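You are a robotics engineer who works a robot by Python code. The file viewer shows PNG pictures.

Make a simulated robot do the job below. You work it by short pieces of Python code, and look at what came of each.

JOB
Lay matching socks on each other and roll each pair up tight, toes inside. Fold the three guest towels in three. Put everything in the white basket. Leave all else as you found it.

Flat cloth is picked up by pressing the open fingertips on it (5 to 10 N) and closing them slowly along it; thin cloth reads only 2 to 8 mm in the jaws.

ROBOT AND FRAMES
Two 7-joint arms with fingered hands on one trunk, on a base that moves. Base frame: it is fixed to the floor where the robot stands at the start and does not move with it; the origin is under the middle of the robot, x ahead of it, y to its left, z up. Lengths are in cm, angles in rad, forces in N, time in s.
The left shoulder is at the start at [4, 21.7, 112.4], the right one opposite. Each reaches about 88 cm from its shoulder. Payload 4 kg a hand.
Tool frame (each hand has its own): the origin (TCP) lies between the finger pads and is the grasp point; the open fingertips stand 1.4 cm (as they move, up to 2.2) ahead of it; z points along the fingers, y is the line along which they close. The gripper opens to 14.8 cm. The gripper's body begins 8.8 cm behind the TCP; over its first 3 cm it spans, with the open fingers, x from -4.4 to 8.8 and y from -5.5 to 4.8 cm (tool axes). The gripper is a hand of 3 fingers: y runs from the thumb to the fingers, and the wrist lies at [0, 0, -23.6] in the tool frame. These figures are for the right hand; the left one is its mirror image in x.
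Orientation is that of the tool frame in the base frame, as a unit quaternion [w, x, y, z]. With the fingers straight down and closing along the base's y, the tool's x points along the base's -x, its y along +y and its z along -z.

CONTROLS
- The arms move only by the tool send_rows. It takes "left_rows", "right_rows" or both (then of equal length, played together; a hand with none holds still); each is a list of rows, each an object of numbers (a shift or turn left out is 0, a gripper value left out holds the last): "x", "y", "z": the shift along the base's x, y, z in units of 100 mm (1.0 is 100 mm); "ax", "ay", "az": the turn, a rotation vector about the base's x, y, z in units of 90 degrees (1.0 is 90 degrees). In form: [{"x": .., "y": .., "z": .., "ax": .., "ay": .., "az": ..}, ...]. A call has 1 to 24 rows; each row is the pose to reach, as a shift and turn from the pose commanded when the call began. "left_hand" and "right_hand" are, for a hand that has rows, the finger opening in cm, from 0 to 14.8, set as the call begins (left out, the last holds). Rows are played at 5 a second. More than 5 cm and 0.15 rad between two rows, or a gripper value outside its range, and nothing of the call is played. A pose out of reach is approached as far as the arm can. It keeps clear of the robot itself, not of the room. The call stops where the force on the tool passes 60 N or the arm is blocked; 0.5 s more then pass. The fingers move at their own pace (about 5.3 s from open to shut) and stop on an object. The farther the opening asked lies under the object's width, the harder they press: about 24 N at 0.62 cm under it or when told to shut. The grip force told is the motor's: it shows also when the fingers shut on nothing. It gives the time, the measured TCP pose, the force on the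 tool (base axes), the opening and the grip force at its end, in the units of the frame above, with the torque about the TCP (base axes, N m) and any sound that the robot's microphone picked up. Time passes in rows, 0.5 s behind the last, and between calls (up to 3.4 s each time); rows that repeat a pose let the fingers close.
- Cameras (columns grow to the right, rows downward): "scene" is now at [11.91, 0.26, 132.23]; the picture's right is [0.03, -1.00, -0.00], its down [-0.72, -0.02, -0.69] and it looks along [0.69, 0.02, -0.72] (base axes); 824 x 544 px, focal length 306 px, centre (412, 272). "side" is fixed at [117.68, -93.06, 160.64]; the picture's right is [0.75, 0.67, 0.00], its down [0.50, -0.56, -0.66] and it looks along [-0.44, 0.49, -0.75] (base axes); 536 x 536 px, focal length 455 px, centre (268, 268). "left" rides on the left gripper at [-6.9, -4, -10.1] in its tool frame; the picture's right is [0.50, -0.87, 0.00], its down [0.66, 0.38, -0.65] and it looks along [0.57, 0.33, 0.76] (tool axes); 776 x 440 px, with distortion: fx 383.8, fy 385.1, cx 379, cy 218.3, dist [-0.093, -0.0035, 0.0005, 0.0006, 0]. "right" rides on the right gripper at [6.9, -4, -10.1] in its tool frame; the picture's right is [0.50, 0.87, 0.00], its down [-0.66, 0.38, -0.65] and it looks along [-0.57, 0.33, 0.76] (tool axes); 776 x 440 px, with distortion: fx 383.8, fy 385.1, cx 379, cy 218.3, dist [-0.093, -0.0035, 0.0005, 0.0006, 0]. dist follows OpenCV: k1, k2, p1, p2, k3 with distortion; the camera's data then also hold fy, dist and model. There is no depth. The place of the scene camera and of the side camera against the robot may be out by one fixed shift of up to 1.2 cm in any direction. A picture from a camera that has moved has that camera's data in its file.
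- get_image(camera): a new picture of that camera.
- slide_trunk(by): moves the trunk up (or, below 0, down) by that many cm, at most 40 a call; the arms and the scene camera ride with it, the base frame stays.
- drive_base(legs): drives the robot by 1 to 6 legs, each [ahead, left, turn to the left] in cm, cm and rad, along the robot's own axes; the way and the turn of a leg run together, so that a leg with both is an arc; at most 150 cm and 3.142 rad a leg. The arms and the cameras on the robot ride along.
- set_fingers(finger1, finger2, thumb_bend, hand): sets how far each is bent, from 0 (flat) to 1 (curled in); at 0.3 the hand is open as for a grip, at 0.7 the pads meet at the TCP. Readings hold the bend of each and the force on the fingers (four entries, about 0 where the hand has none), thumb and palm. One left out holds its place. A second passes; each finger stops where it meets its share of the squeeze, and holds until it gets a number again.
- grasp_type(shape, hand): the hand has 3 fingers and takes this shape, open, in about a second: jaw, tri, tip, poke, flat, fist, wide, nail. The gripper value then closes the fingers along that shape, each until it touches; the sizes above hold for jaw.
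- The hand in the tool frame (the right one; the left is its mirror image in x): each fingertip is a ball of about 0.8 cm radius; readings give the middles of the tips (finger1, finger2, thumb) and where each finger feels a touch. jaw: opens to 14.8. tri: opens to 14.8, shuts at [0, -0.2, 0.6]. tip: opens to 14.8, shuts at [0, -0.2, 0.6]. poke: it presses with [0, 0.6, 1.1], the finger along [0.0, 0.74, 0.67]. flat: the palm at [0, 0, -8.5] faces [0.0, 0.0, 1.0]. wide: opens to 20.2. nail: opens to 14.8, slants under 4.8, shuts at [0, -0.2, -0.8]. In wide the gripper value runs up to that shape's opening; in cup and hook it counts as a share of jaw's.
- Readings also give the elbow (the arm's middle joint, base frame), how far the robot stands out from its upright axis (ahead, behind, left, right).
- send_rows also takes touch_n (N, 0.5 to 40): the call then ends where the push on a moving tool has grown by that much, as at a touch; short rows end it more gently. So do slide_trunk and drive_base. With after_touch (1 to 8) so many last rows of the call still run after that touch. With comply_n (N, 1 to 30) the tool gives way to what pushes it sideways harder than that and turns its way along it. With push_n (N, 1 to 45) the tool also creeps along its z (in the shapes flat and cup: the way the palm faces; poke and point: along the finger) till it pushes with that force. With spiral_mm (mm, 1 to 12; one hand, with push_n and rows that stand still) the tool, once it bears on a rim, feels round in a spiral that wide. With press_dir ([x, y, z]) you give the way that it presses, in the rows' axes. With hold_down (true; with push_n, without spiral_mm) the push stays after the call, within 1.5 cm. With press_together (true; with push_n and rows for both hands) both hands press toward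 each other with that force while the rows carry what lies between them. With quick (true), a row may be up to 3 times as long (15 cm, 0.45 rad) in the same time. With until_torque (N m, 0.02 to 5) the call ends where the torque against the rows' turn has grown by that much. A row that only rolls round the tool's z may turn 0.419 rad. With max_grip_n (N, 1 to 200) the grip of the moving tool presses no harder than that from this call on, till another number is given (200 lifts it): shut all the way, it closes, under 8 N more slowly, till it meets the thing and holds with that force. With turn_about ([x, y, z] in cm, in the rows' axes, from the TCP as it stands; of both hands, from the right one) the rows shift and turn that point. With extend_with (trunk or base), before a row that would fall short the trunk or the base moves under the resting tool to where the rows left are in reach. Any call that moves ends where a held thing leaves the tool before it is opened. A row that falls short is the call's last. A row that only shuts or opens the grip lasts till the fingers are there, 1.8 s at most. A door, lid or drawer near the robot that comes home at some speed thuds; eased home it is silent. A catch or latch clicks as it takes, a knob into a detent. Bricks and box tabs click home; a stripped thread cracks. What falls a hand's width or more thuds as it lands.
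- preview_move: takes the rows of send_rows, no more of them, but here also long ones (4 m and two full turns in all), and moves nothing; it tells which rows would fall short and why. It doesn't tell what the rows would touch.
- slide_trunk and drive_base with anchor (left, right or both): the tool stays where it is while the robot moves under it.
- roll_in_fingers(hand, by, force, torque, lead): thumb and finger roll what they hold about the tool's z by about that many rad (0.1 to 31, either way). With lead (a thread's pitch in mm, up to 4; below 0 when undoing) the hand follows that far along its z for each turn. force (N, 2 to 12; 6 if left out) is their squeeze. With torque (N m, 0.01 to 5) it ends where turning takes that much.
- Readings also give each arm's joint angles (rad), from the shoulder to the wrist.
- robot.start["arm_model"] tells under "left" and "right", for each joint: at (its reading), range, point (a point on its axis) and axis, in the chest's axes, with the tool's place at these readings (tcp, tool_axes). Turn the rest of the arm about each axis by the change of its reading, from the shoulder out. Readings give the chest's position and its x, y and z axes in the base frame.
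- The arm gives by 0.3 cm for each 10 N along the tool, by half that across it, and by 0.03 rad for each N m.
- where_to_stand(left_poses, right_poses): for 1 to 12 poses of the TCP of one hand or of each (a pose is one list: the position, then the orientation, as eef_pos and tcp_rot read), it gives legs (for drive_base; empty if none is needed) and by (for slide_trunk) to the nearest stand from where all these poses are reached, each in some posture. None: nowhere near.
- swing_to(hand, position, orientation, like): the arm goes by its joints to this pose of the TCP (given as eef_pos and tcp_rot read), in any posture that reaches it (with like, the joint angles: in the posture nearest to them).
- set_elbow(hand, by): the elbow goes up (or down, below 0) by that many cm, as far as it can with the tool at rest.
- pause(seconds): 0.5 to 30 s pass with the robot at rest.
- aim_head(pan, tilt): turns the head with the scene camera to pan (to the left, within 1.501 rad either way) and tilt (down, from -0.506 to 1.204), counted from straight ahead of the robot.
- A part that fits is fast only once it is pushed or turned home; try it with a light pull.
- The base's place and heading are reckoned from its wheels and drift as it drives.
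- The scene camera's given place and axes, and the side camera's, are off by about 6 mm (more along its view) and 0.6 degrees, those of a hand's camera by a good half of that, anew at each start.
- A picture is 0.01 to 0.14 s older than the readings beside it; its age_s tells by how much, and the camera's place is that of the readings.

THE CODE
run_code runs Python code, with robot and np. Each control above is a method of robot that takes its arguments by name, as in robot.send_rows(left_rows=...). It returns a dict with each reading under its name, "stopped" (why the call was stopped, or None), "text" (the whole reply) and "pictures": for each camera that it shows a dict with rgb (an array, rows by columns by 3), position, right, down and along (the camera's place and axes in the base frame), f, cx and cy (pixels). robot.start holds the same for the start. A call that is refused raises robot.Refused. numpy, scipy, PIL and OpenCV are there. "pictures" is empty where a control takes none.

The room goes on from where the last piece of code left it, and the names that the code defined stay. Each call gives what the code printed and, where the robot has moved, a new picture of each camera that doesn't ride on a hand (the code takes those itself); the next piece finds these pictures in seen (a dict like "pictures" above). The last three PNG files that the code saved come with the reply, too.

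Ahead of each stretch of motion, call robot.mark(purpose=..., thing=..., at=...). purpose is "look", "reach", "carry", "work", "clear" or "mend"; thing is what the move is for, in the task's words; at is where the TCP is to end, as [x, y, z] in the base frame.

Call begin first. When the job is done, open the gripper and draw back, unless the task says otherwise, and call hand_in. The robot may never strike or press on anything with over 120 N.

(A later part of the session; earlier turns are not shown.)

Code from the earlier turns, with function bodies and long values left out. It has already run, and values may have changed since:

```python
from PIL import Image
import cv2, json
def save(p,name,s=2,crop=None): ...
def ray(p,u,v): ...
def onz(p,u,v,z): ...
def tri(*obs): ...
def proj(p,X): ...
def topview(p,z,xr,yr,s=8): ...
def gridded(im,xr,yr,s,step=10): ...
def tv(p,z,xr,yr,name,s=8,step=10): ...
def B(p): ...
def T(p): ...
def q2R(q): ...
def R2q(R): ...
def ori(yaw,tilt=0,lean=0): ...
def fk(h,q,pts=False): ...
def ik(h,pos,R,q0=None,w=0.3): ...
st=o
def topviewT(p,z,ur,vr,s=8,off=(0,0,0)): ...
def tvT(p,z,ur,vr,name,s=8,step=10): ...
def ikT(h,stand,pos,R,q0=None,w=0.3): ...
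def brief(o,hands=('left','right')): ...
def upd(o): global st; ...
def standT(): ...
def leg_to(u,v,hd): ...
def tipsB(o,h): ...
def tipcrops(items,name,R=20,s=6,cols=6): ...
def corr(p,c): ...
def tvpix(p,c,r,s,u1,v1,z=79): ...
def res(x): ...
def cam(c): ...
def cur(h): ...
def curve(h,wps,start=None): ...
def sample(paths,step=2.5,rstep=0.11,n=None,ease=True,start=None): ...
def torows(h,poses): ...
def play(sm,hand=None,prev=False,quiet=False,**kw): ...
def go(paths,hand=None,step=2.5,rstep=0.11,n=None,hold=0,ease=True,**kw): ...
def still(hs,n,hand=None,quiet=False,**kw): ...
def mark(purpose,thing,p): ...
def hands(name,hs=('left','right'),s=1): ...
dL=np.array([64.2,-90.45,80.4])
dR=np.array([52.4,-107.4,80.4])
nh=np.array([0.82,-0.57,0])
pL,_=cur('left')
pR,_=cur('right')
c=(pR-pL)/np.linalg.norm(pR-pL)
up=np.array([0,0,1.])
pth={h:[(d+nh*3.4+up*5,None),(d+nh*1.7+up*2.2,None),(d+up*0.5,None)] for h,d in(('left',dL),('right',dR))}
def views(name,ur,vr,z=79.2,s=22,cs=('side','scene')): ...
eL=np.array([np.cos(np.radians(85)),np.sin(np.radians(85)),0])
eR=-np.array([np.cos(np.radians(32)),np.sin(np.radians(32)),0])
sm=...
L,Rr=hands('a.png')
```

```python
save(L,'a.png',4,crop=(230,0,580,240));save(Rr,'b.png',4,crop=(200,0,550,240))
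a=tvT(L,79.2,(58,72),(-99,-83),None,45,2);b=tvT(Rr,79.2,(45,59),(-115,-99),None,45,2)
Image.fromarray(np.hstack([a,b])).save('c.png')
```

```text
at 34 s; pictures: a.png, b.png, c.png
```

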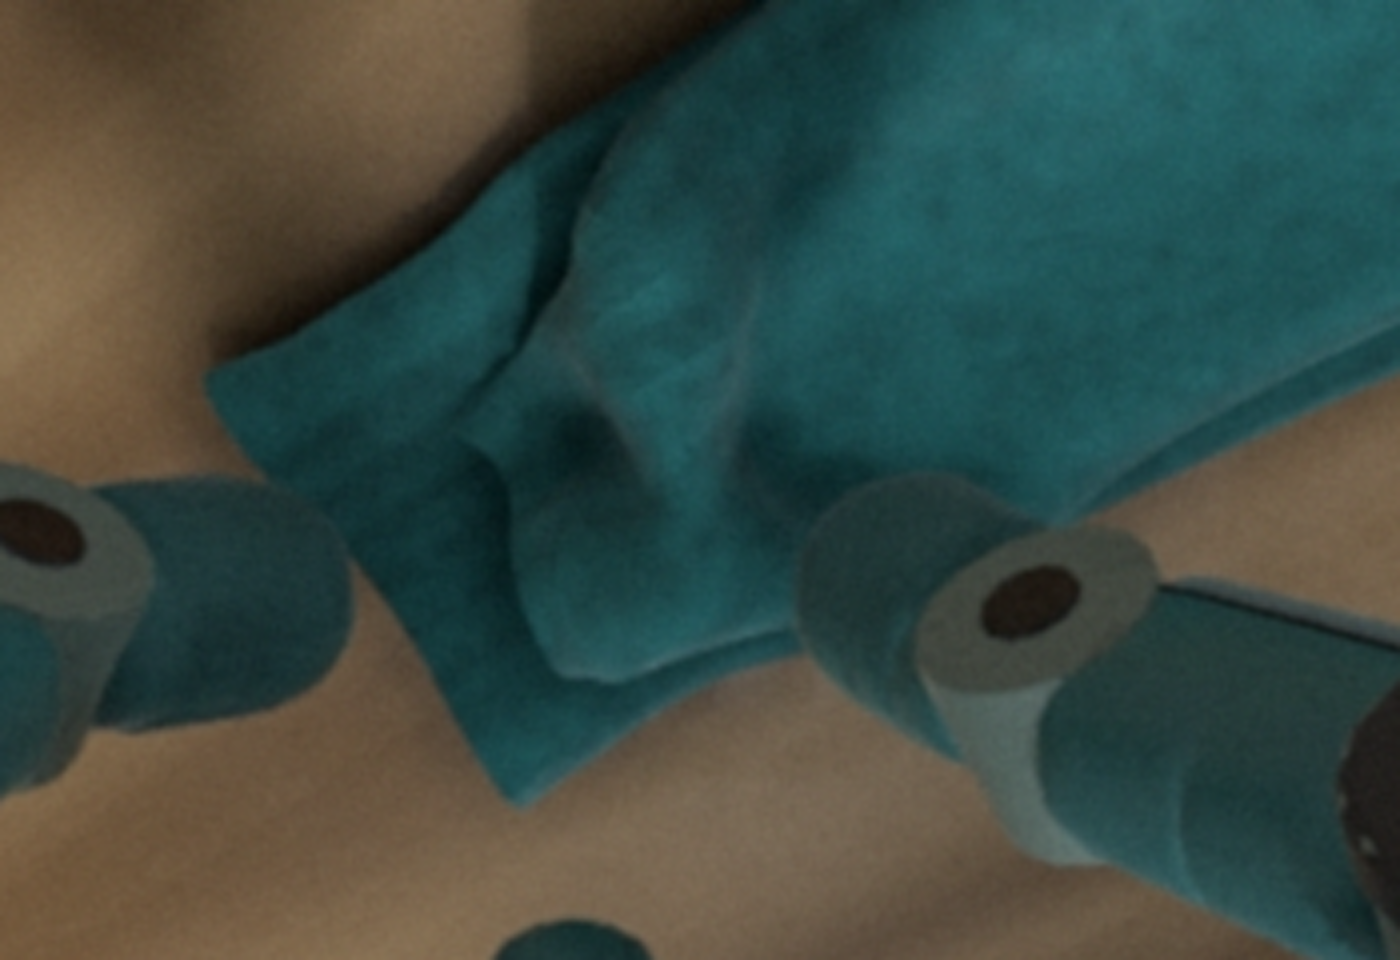

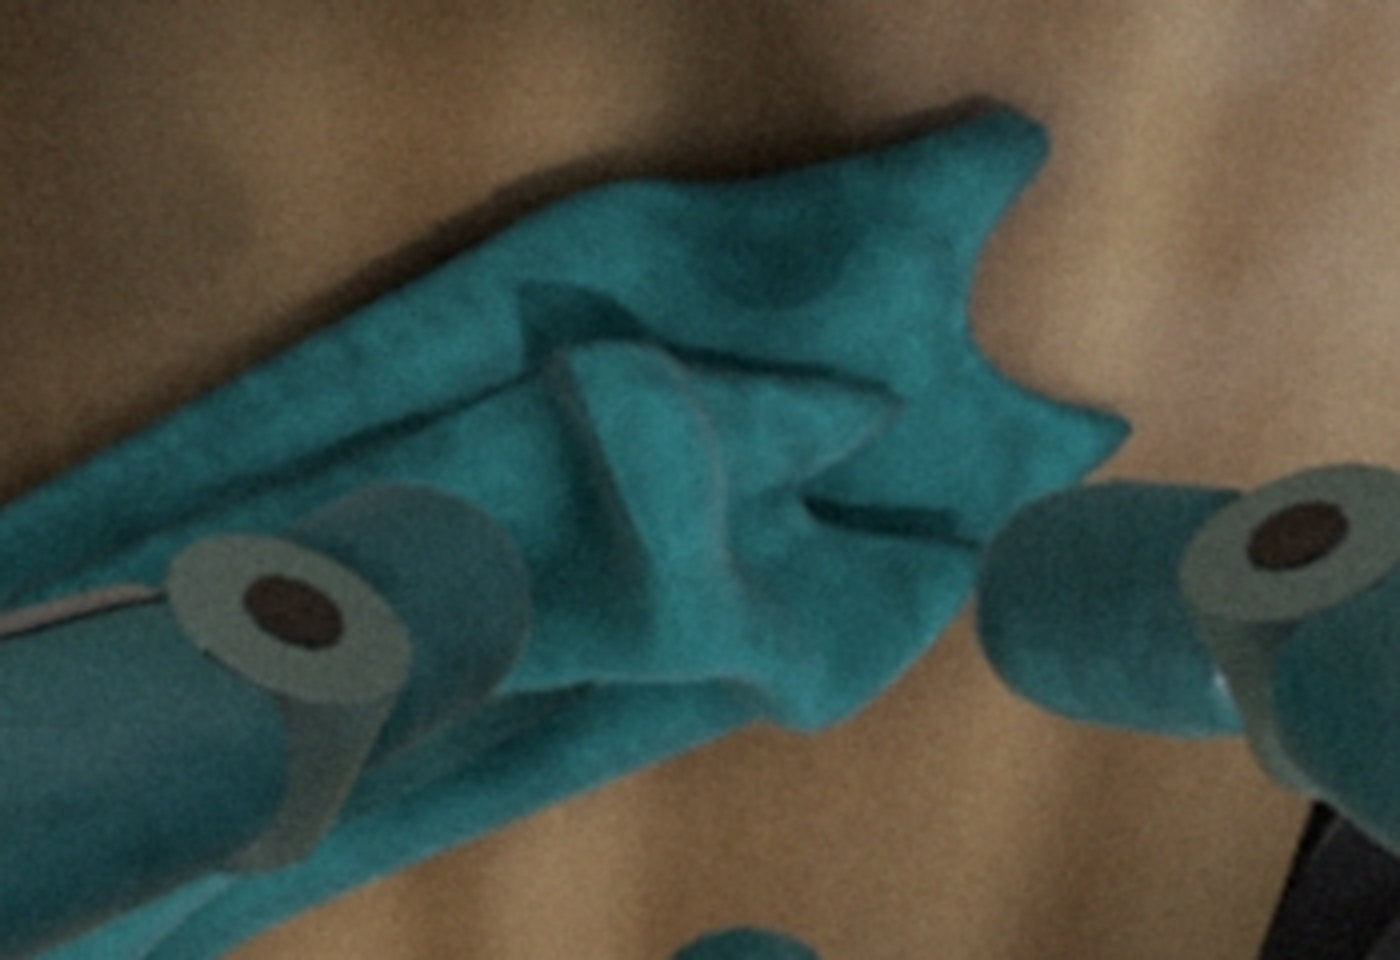

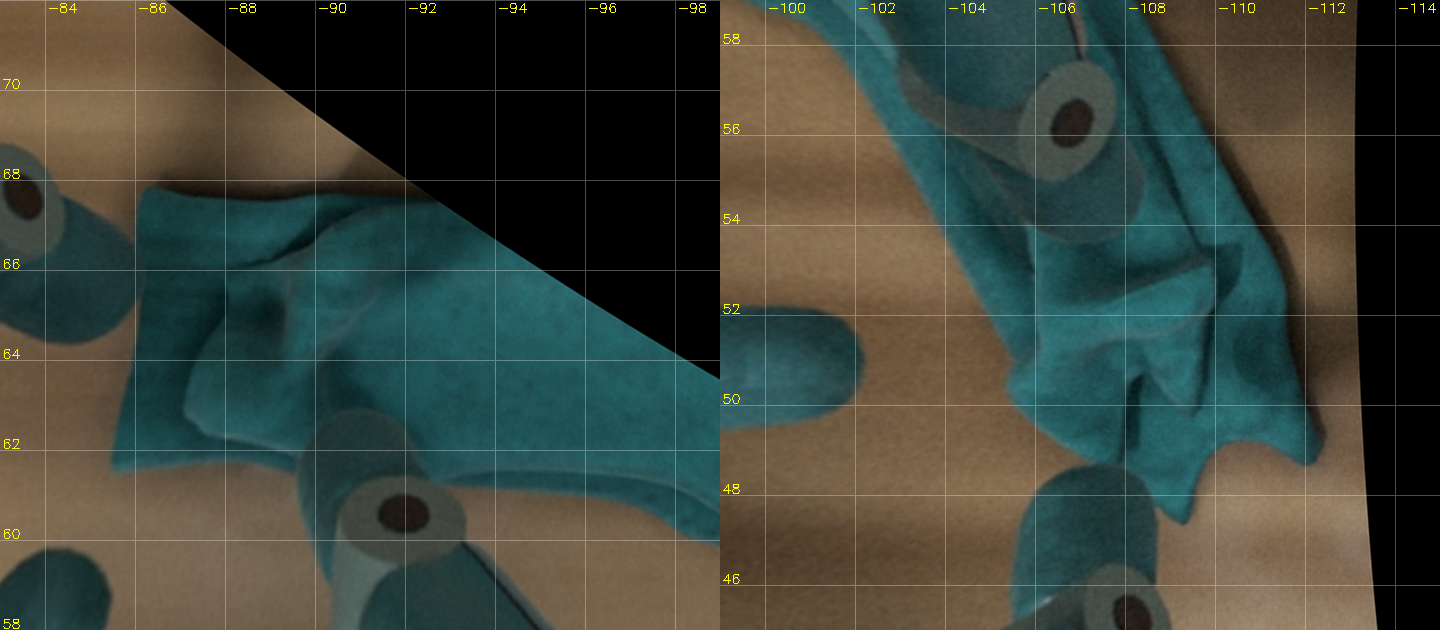

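```python
gL=np.array([82.75,-87.0,82.0]);gR=np.array([70.8,-107.2,82.0])
oL=ori(87,5,155)
pth={'left':[((cur('left')[0]+gL)/2+up*2.0,ori(86,2.5,155)),(gL,oL)],'right':[((cur('right')[0]+gR)/2+up*2.0,ori(152)),(gR,ori(152))]}
r=go({'left':pth['left']+[(gL-up*2.6,oL)],'right':pth['right']+[(gR-up*2.6,None)]},prev=True)
if 'every row' in r['text']:
    mark('reach','pink sock',gR)
    go(pth,hand={'left':3.3,'right':3.3})
    L,Rr=hands('a.png')
    a=tvT(L,78.5,(73,93),(-99,-76),None,30,5);b=tvT(Rr,78.5,(60,80),(-118,-95),None,30,5)
    for im,h,u1,v1 in((a,'left',93,-76),(b,'right',80,-95)):
        for X in T(tipsB(st,h)): cv2.circle(im,(int((v1-X[1])*30),int((u1-X[0])*30)),24,(255,0,0),2)
    Image.fromarray(np.hstack([a,b])).save('b.png')
    print(T(tipsB(st,'left')))
```

```text
11 rows; every row is in reach
left fingertips at the last pose, as now bent (base frame): [[99.6, -68.8, 78.9], [94.6, -69.3, 78.5], [97.7, -73.4, 78.9]]
right fingertips at the last pose, as now bent (base frame): [[87.0, -94.4, 78.8], [88.5, -89.7, 78.9], [92.0, -93.4, 78.9]]
t 37.2 stopped: None
  left T [ 82.85 -87.03  81.99] F [-0.4, -1.0, 0.1] w 3.33 gf 0.1 bend [0.61, 0.61, 0.61] ff [0.0, 0.0, 0.0, 0.0, 0.0, 0.1] q [ 1.47  0.02 -1.63  0.7  -2.12  1.64 -1.29]
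  right T [  70.85 -107.23   82.04] F [-0.4, -0.7, -0.5] w 3.3 gf 0.0 bend [0.61, 0.61, 0.61] ff [0.1, 0.0, 0.0, 0.0, 0.0, 0.0] q [ 1.48  0.53 -1.64  1.42 -2.17  1.73  0.72]
[[ 85.00389335 -85.93289572  81.57268416]
 [ 80.82902619 -85.7079566   81.16785516]
 [ 82.81101217 -89.50040761  81.41289984]]
at 37 s; pictures: scene, side, a.png, b.png
```

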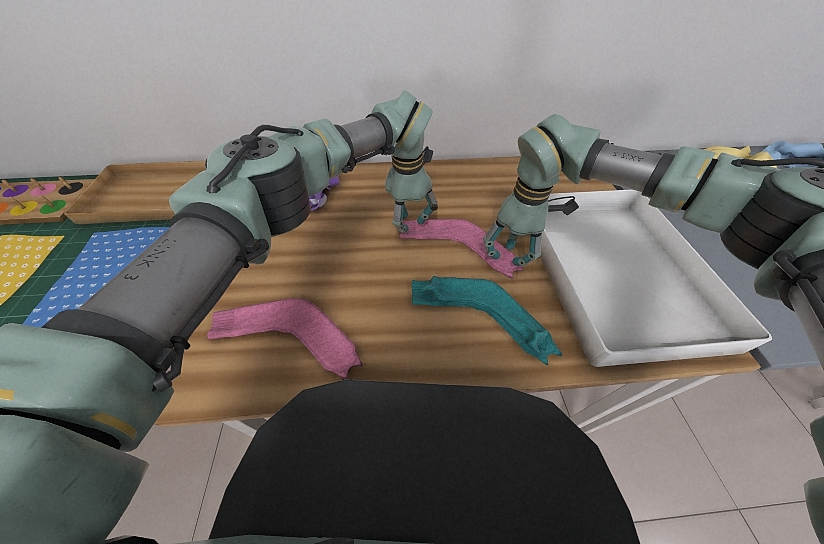

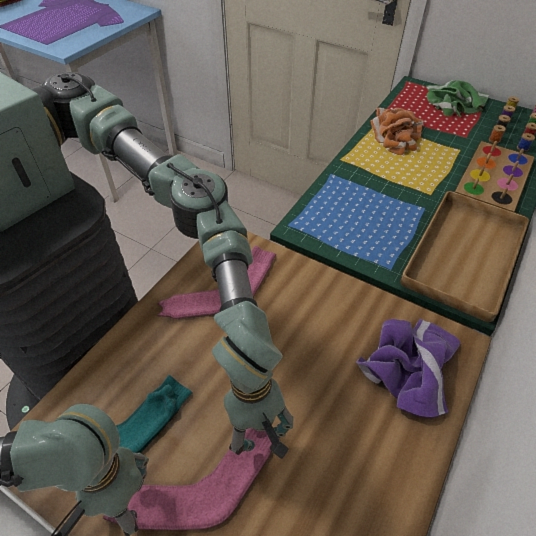

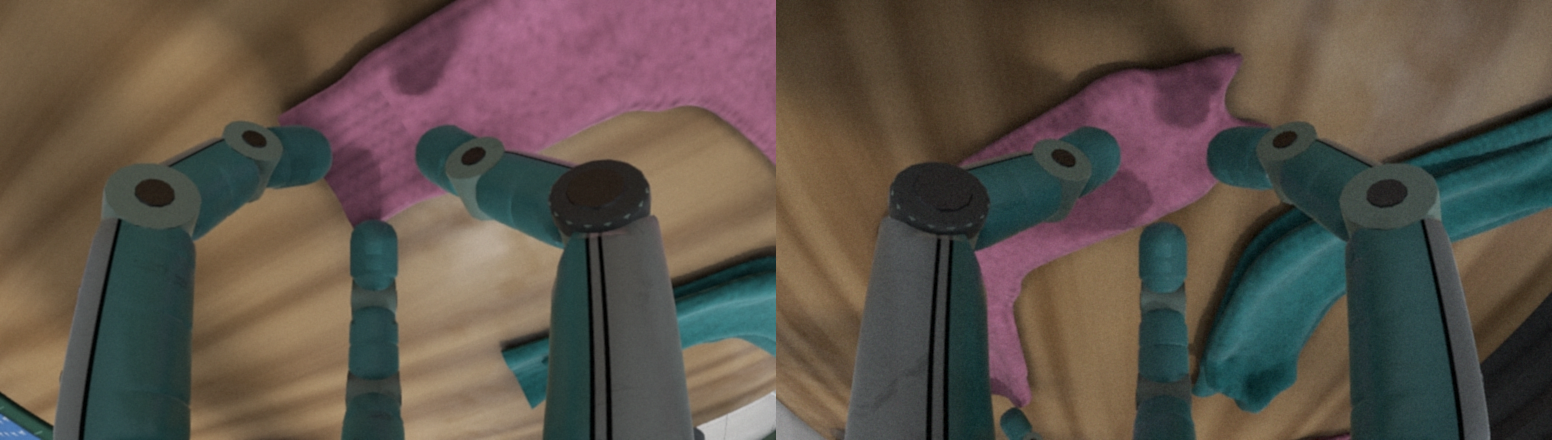

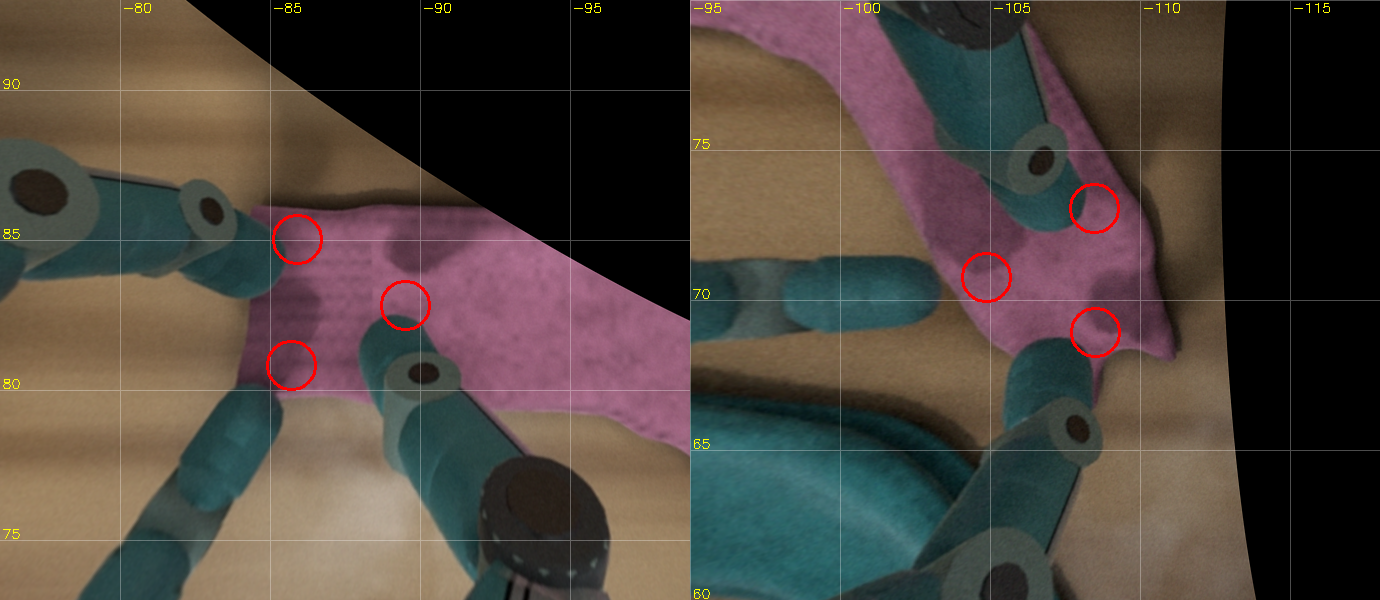

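```python
def dirv(a): return np.array([np.cos(np.radians(a)),np.sin(np.radians(a)),0.])
gL=np.array([82.9,-86.7,79.65]);gR=np.array([70.85,-107.25,79.6])
oL=ori(87,1,155)
pth={'left':[(gL+up*0.8,oL),(gL,oL)],'right':[(gR+up*0.8,ori(152)),(gR,ori(152))]}
r=go(pth,prev=True)
if 'every row' in r['text']:
    mark('reach','pink sock',gR)
    go(pth,step=0.5,ease=False,touch_n=6)
    fr=[0,0,.15,.35,.55,.75,.9,1,1,1,1]
    sm={h:[(cur(h)[0]+e*f,cur(h)[1]) for f in fr] for h,e in(('left',-dirv(87)*1.3),('right',dirv(32)*0.6))}
    play(sm,hand={'left':0,'right':0},push_n=6,max_grip_n=12)
    print(st['left_fingertips'],st['right_fingertips'])
    L,Rr=hands('a.png')
```

```text
3 rows; every row is in reach
left fingertips at the last pose, as now bent (base frame): [[99.2, -68.7, 79.1], [95.0, -69.2, 79.0], [97.6, -72.6, 79.0]]
right fingertips at the last pose, as now bent (base frame): [[87.4, -94.2, 79.0], [88.7, -90.2, 79.0], [91.6, -93.3, 79.0]]
t 38.9 stopped: None
  left T [ 82.96 -86.79  79.68] F [0.5, -0.5, 1.8] w 3.33 gf 0.1 bend [0.61, 0.62, 0.61] ff [0.0, 0.1, 0.0, 0.0, 0.0, 0.0] q [ 1.41 -0.14 -1.49  0.3  -2.25  1.71 -1.56]
  right T [  70.9  -107.21   79.66] F [-0.2, 0.0, 0.7] w 3.3 gf 0.1 bend [0.61, 0.61, 0.61] ff [0.0, 0.1, 0.0, 0.0, 0.0, 0.1] q [ 1.43  0.52 -1.64  1.4  -2.18  1.69  0.74]
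t 42.4 stopped: None
  left T [ 82.88 -87.24  79.76] F [0.2, 1.3, 6.0] w 0.0 gf 12.9 bend [0.69, 0.68, 0.7] ff [0.1, 0.1, 0.1, 0.1, 0.0, 0.0] q [ 1.41 -0.2  -1.48  0.2  -2.24  1.7  -1.61]
  right T [  71.11 -107.09   79.74] F [-1.4, -1.1, 6.9] w 0.0 gf 12.0 bend [0.68, 0.68, 0.7] ff [0.0, 0.1, 0.0, 0.0, 0.1, 0.0] q [ 1.43  0.51 -1.64  1.38 -2.18  1.69  0.73]
[[-0.79, 0.69, 0.64], [0.76, 0.64, 0.67], [-0.07, -0.73, 0.73]] [[0.85, 0.65, 0.71], [-0.88, 0.56, 0.79], [0.02, -0.64, 0.8]]
at 42 s; pictures: scene, side, a.png
```

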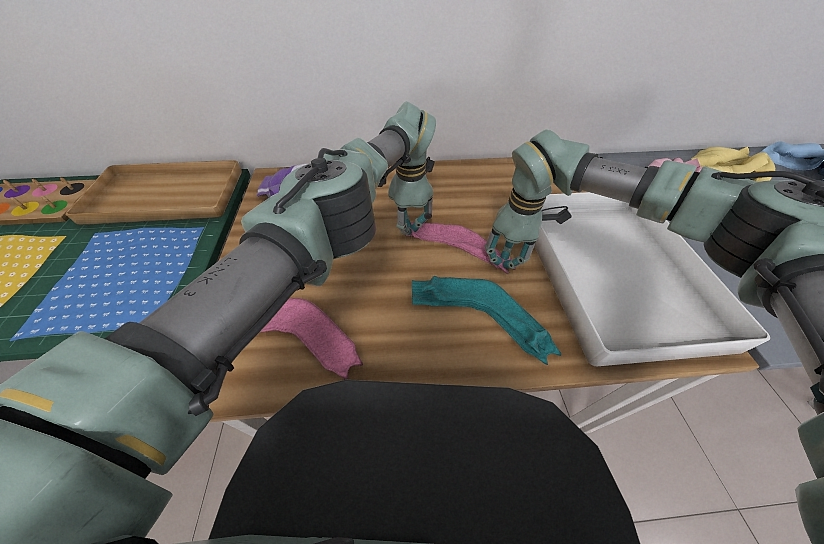

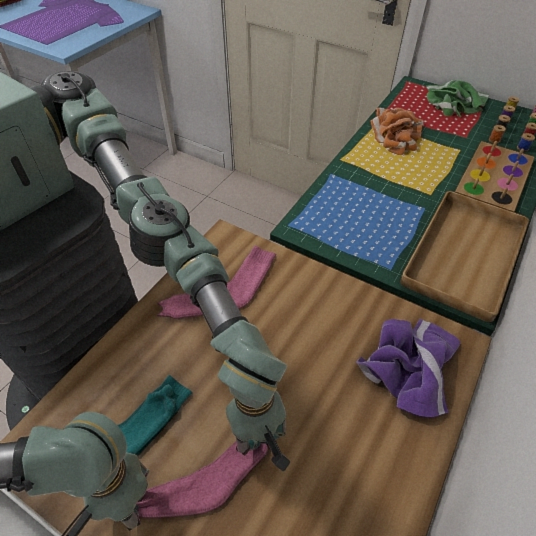

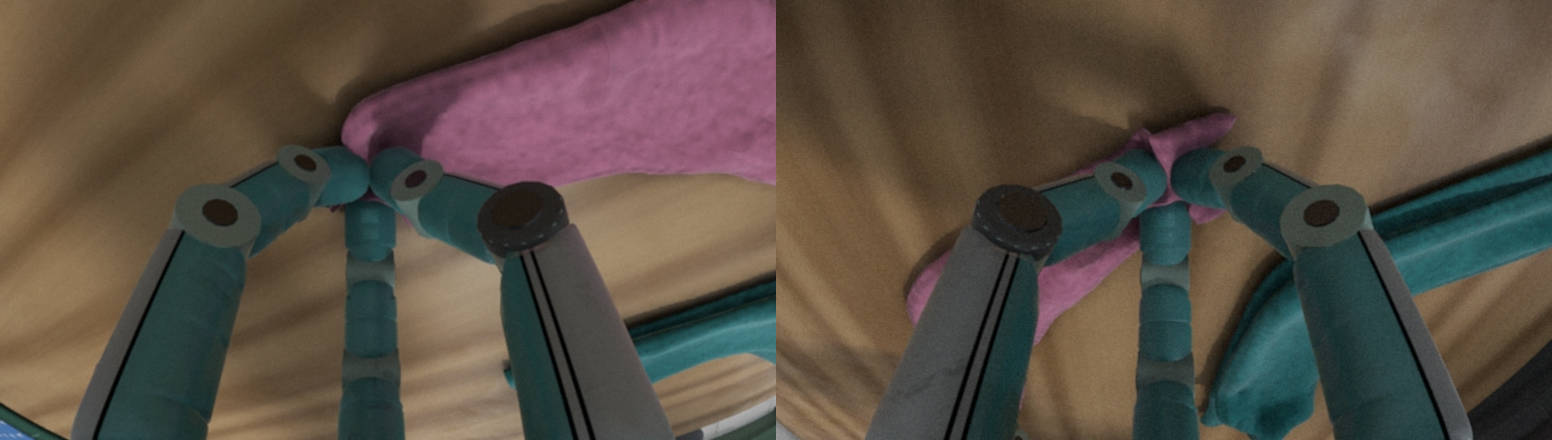

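```python
pL,_=cur('left');pR,_=cur('right');c=(pR-pL)/np.linalg.norm(pR-pL)
mark('carry','pink sock',pR+up*4)
go({'left':[(pL+c*0.6+[-0.8,0,4],ori(87))],'right':[(pR-c*0.6+[-0.8,0,4],ori(152))]},step=1.2)
L,Rr=hands('a.png')
save(cam('side'),'b.png',5,crop=(90,400,320,536))
```

```text
t 44.1 stopped: None
  left T [ 81.7  -87.9   83.54] F [-0.1, -0.6, -0.9] w 0.0 gf 11.7 bend [0.69, 0.68, 0.7] ff [0.0, 0.1, 0.0, 0.1, 0.0, 0.0] q [ 1.48 -0.07 -1.56  0.53 -2.2   1.81 -1.46]
  right T [  70.68 -106.55   83.44] F [0.4, -0.5, -0.3] w 0.0 gf 12.1 bend [0.68, 0.68, 0.7] ff [0.0, 0.1, 0.0, 0.0, 0.0, 0.0] q [ 1.51  0.52 -1.64  1.44 -2.17  1.76  0.74]
at 44 s; pictures: scene, side, a.png, b.png
```

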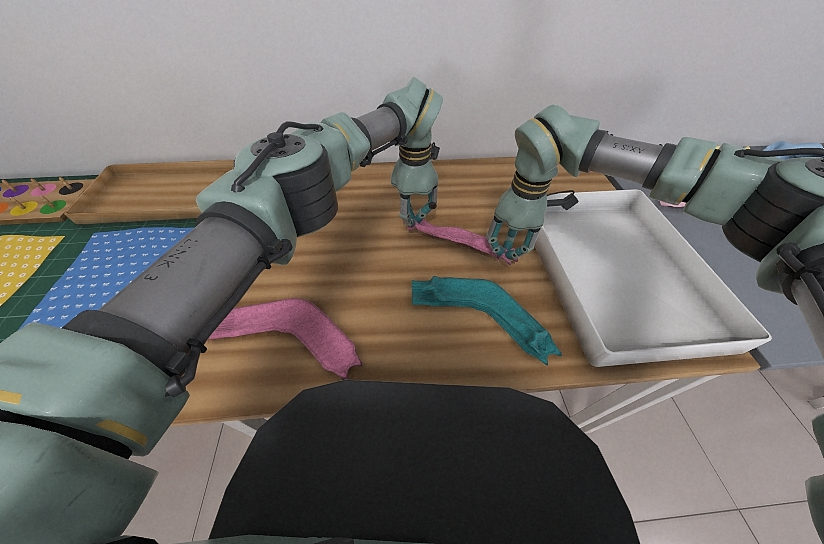

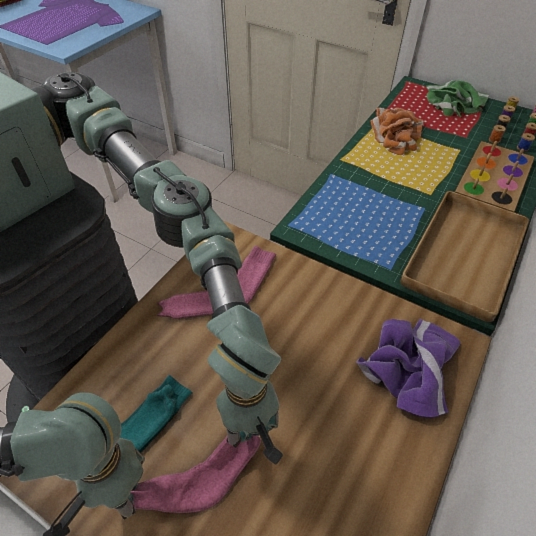

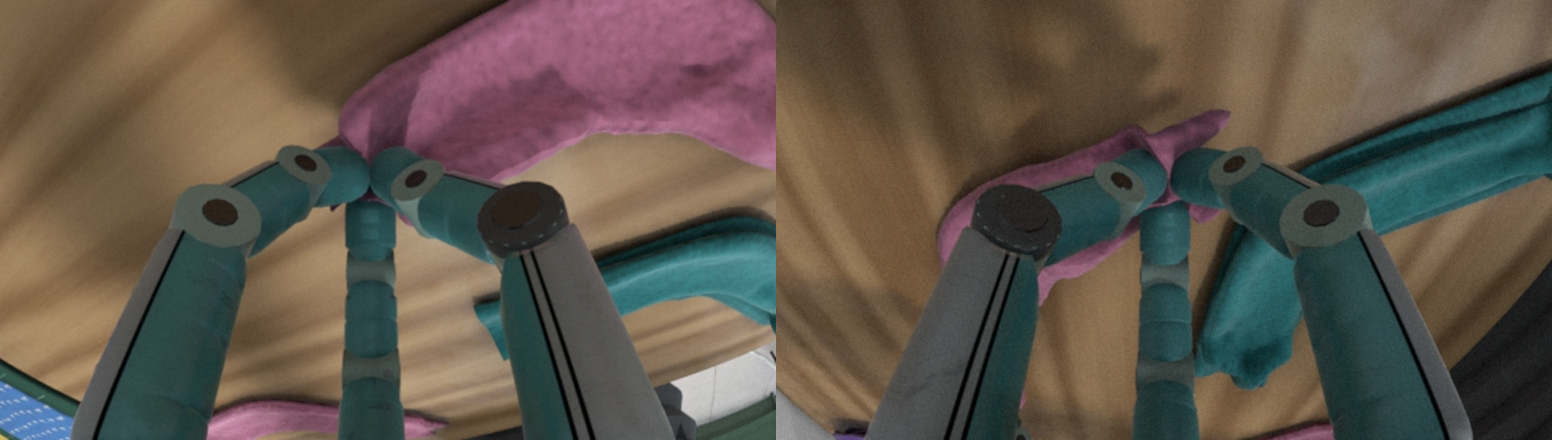

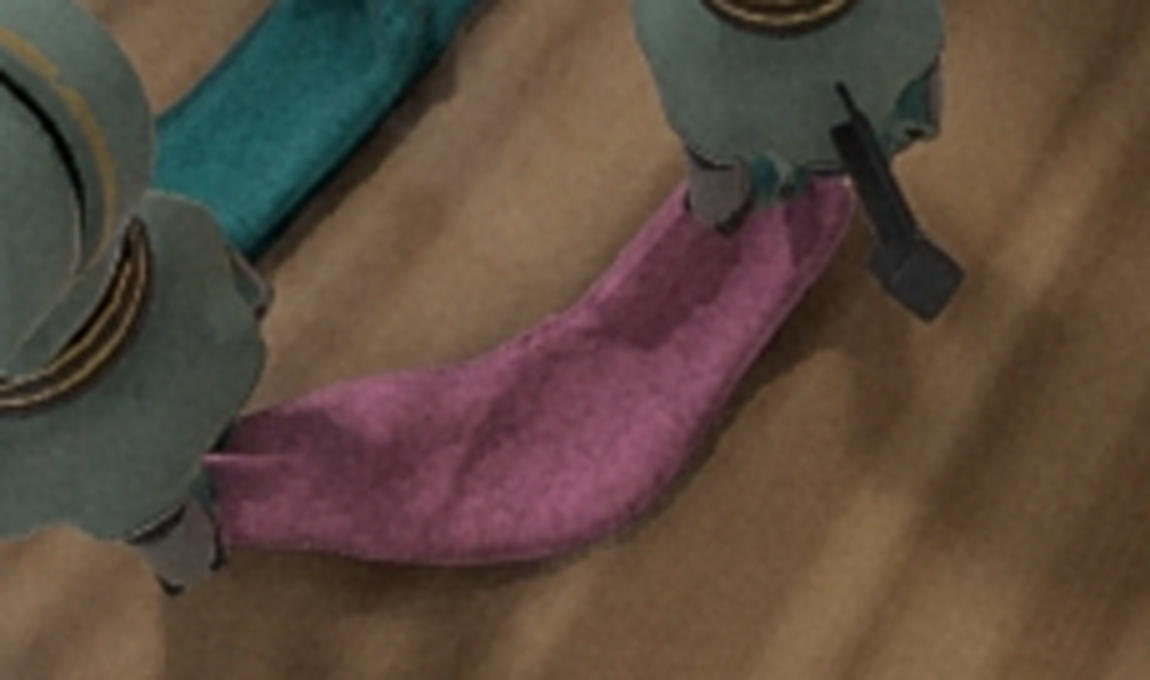

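```python
dL=np.array([60.6,-51.5,80.4]);dR=np.array([52.4,-71.45,80.4]);nh=np.array([0.925,-0.38,0])
pL,_=cur('left');pR,_=cur('right')
pth={h:[(p+[-3,5,6],ori(y+1.5)),((p+d)/2*[1,1,0]+[1,1,90.5],ori(y+5)),(d+nh*5+up*8.5+[0,-1,0],ori(y+10)),(d+nh*3.4+up*5,None),(d+nh*1.7+up*2.2,None),(d+up*0.5,None)] for h,p,d,y in(('left',pL,dL,87),('right',pR,dR,152))}
r=go(pth,prev=True)
if 'every row' in r['text']:
    mark('carry','pink sock',dR)
    sm=sample({h:w[:3] for h,w in pth.items()},step=3.0)
    sm2=sample({h:w[3:] for h,w in pth.items()},step=1.3,start={h:s_[-1] for h,s_ in sm.items()})
    play(sm,quiet=True);play(sm2)
    L,Rr=hands('a.png')
    views('b.png',(42,72),(-79,-44))
```

```text
22 rows; every row is in reach
left fingertips at the last pose, as now bent (base frame): [[69.4, -38.8, 80.2], [67.9, -39.2, 80.2], [69.1, -40.3, 80.2]]
right fingertips at the last pose, as now bent (base frame): [[63.8, -61.4, 80.2], [64.0, -59.7, 80.2], [65.2, -60.8, 80.2]]
t 51.1 stopped: None
  left T [ 60.58 -51.55  80.87] F [0.5, -1.0, 0.1] w 0.0 gf 11.8 bend [0.69, 0.68, 0.7] ff [0.0, 0.1, 0.0, 0.0, 0.0, 0.0] q [ 1.28  1.21 -1.49  2.07 -2.3   1.74 -0.99]
  right T [ 52.33 -71.47  80.89] F [0.1, -0.2, 0.2] w 0.0 gf 11.6 bend [0.68, 0.68, 0.7] ff [0.1, 0.0, 0.0, 0.1, 0.0, 0.1] q [ 1.38 -0.17 -1.65  1.68 -2.36  1.87  1.46]
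at 51 s; pictures: scene, side, a.png, b.png
```

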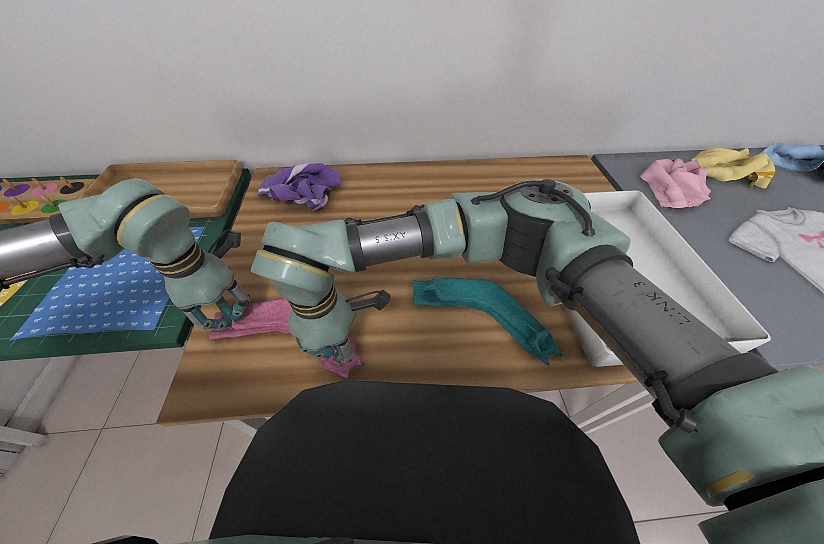

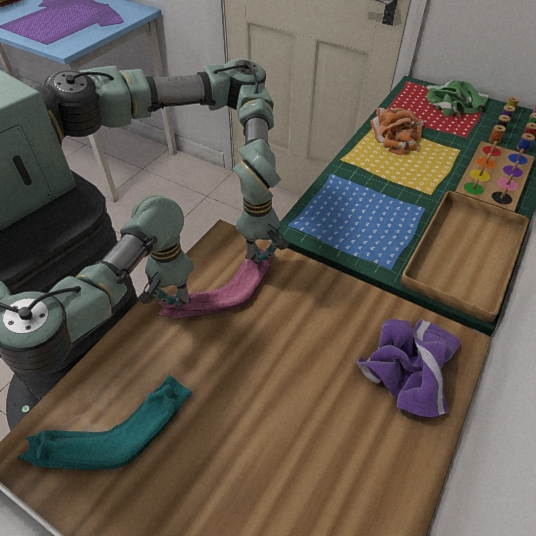

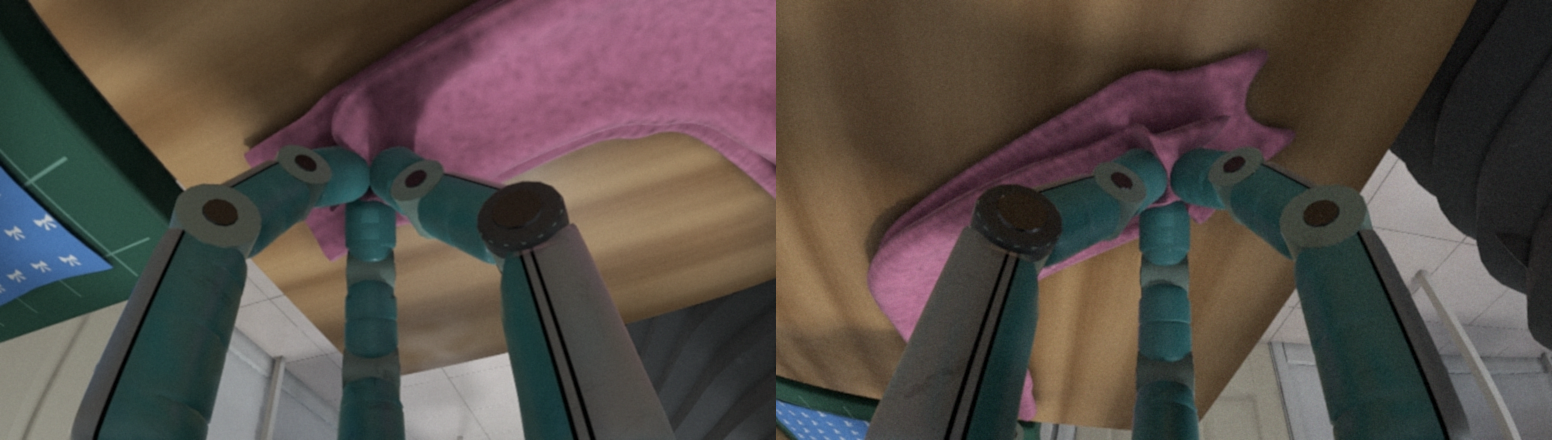

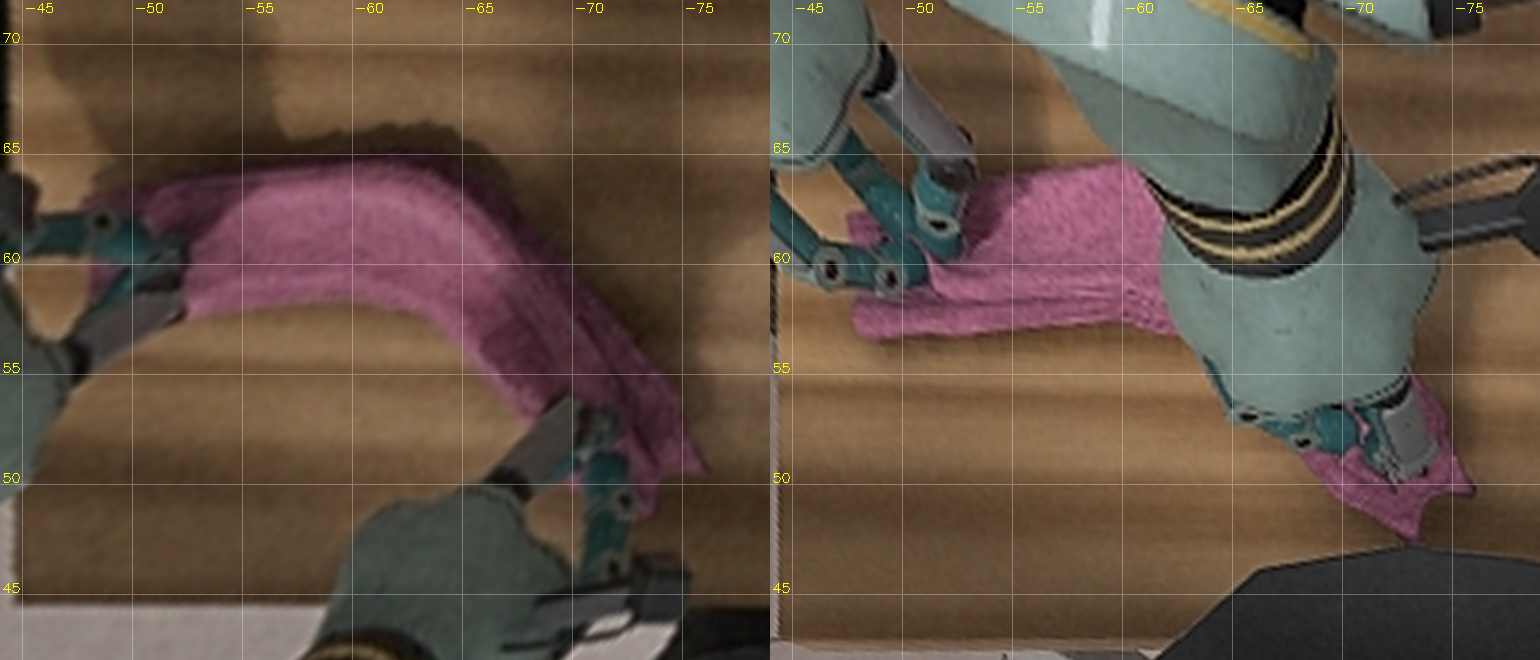

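```python
mark('carry','pink sock',dR)
go({'left':[(dL-up*0.6,None)],'right':[(dR-up*0.6,None)]},step=0.25,ease=False,touch_n=3)
mark('clear','pink sock',dR+up*3)
sm={h:[(cur(h)[0]+e*f+up*z,cur(h)[1]) for f,z in [(0,0),(.12,0),(.3,0),(.5,0),(.7,0),(.88,0),(1,0),(1,0.1),(1,.5),(1,1.3),(1,2.5),(1,3.6)]] for h,e in(('left',dirv(97)*1.6),('right',-dirv(42)*0.8))}
play(sm,hand={'left':3.6,'right':3.6})
L,Rr=hands('a.png')
views('b.png',(42,72),(-79,-44))
```

```text
t 53.0 stopped: stopped in row 5 (left hand): the force on the tool changed by as much as was asked; the commanded pose now lies on the row's line, as far along as the tool got
  left T [ 60.57 -51.54  80.04] F [-0.1, -0.7, 1.0] w 0.0 gf 11.9 bend [0.69, 0.68, 0.7] ff [0.0, 0.1, 0.0, 0.0, 0.0, 0.0] q [ 1.26  1.21 -1.5   2.06 -2.31  1.72 -0.98]
  right T [ 52.4  -71.43  79.98] F [0.2, -0.2, 1.8] w 0.0 gf 12.4 bend [0.68, 0.68, 0.7] ff [0.1, 0.0, 0.0, 0.0, 0.0, 0.0] q [ 1.36 -0.17 -1.66  1.67 -2.37  1.86  1.45]
t 56.6 stopped: None
  left T [ 60.4  -49.85  83.56] F [0.1, -0.9, -1.0] w 3.67 gf 0.0 bend [0.6, 0.6, 0.6] ff [0.0, 0.1, 0.0, 0.1, 0.1, 0.1] q [ 1.33  1.26 -1.47  2.08 -2.27  1.8  -1.06]
  right T [ 51.83 -72.01  83.55] F [-0.4, -0.1, -0.4] w 3.57 gf 0.1 bend [0.61, 0.6, 0.61] ff [0.0, 0.0, 0.1, 0.0, 0.1, 0.1] q [ 1.43 -0.16 -1.62  1.74 -2.33  1.9   1.47]
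at 57 s; pictures: scene, side, a.png, b.png
```

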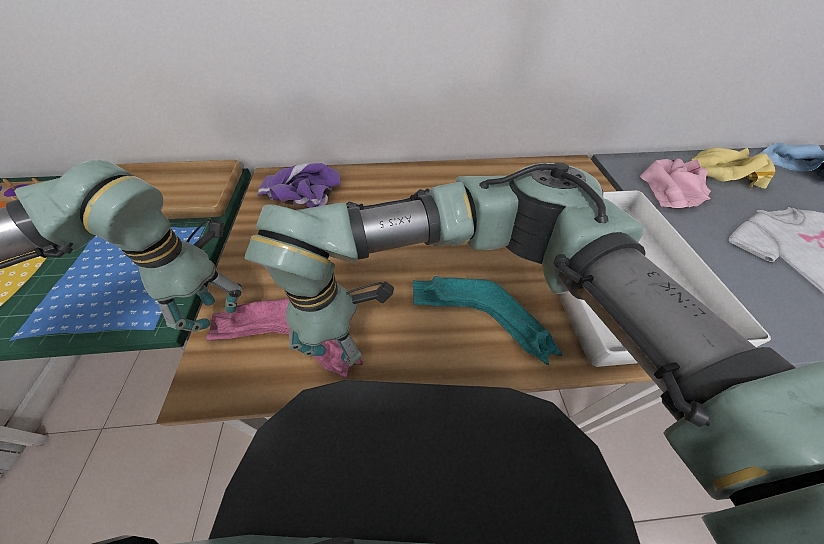

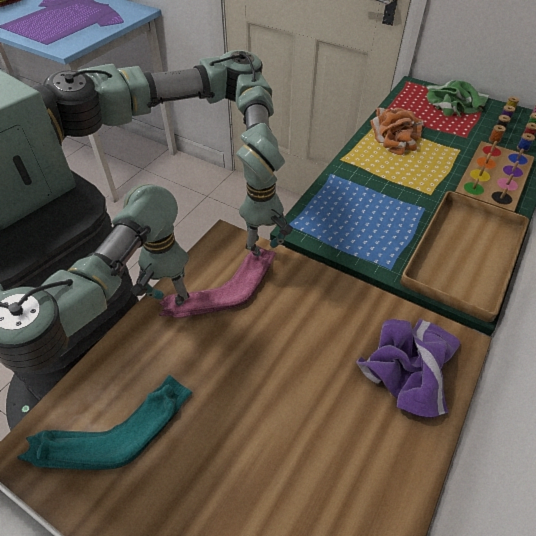

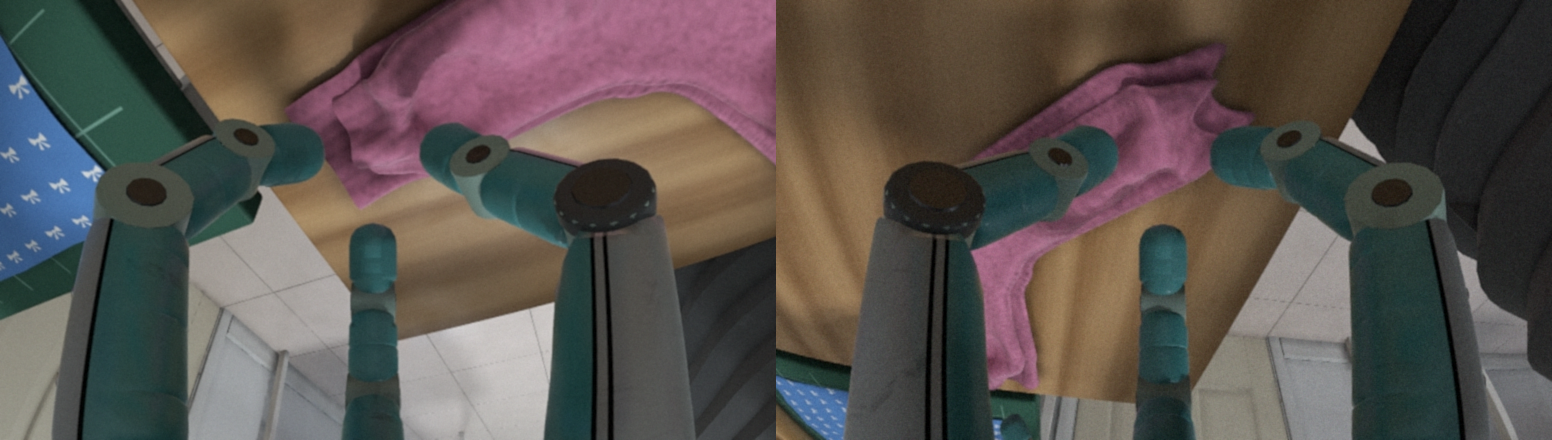

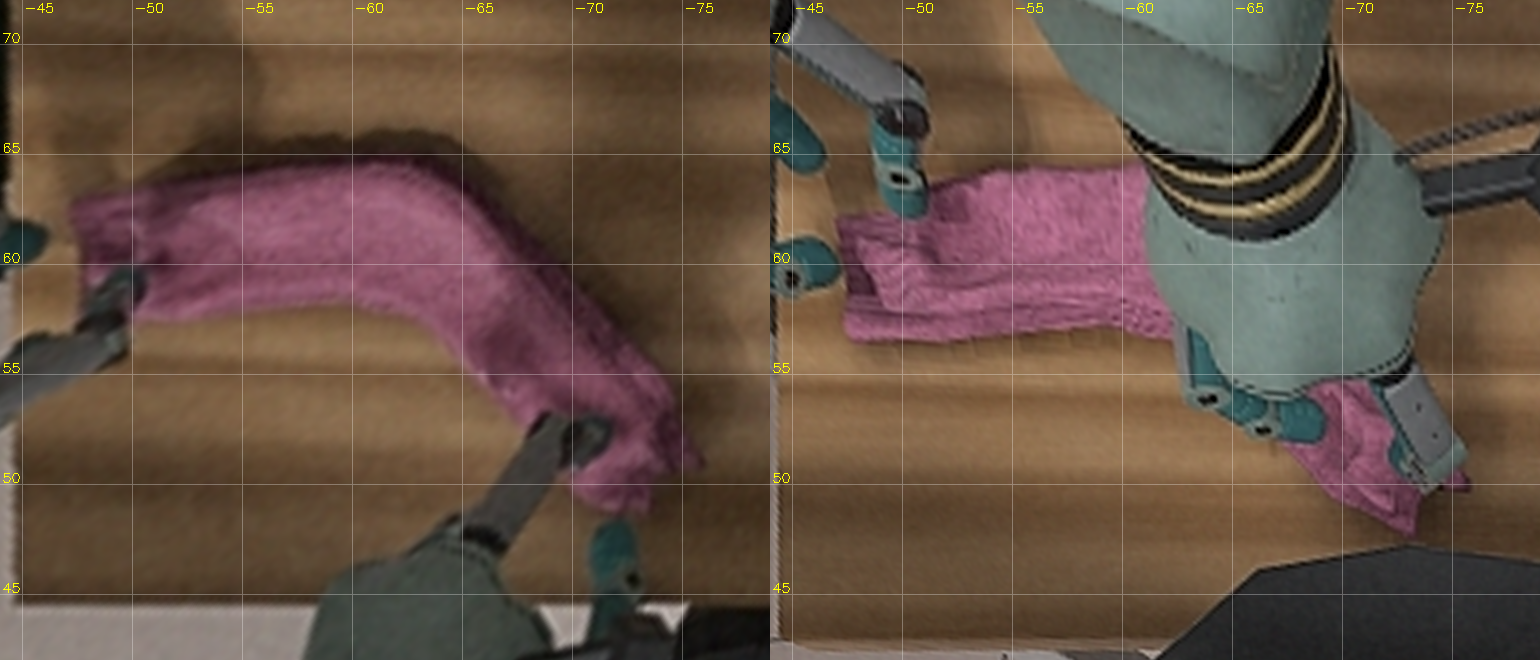

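```python
camT=dict(position=np.array([6.9,-4,-10.1]),right=np.array([.5,.866,0]),down=np.array([-.657,.379,.652]),along=np.array([-.565,.326,.758]),f=383.8,fy=385.1,cx=379,cy=218.3,dist=[-0.093,-0.0035,0.0005,0.0006,0])
def onx(u,v,x=0.9):
    o_,d=ray(camT,u,v);return (o_+d*(x-o_[0])/d[0]).round(2)
print('open',onx(220/2,168/2),onx(160/2,372/2,1.0))
print('4.2',onx(274,152),onx(149,183,1.0))
print('3.3',onx(1063-776,157),onx(937-776,186,1.0))
print('0',onx(1116-776,180),onx(1006-776,205,1.0))
print(proj(camT,[[0,-8.22,.62],[0,-2.93,.63],[0,-.9,.7]]))
save(Rr,'a.png',4,crop=(200,0,550,260))
```

```text
open [ 0.9  -8.04 -5.67] [ 1.   -6.77 -5.64]
4.2 [ 0.9  -3.79 -3.53] [ 1.   -5.81 -5.06]
3.3 [ 0.9  -3.42 -3.35] [ 1.   -5.59 -4.94]
0 [ 0.9  -1.82 -2.55] [ 1.   -4.23 -4.23]
[[156.0319319  531.46621744]
 [308.26318367 555.24388449]
 [358.82231204 559.39697932]]
at 57 s; pictures: a.png
```

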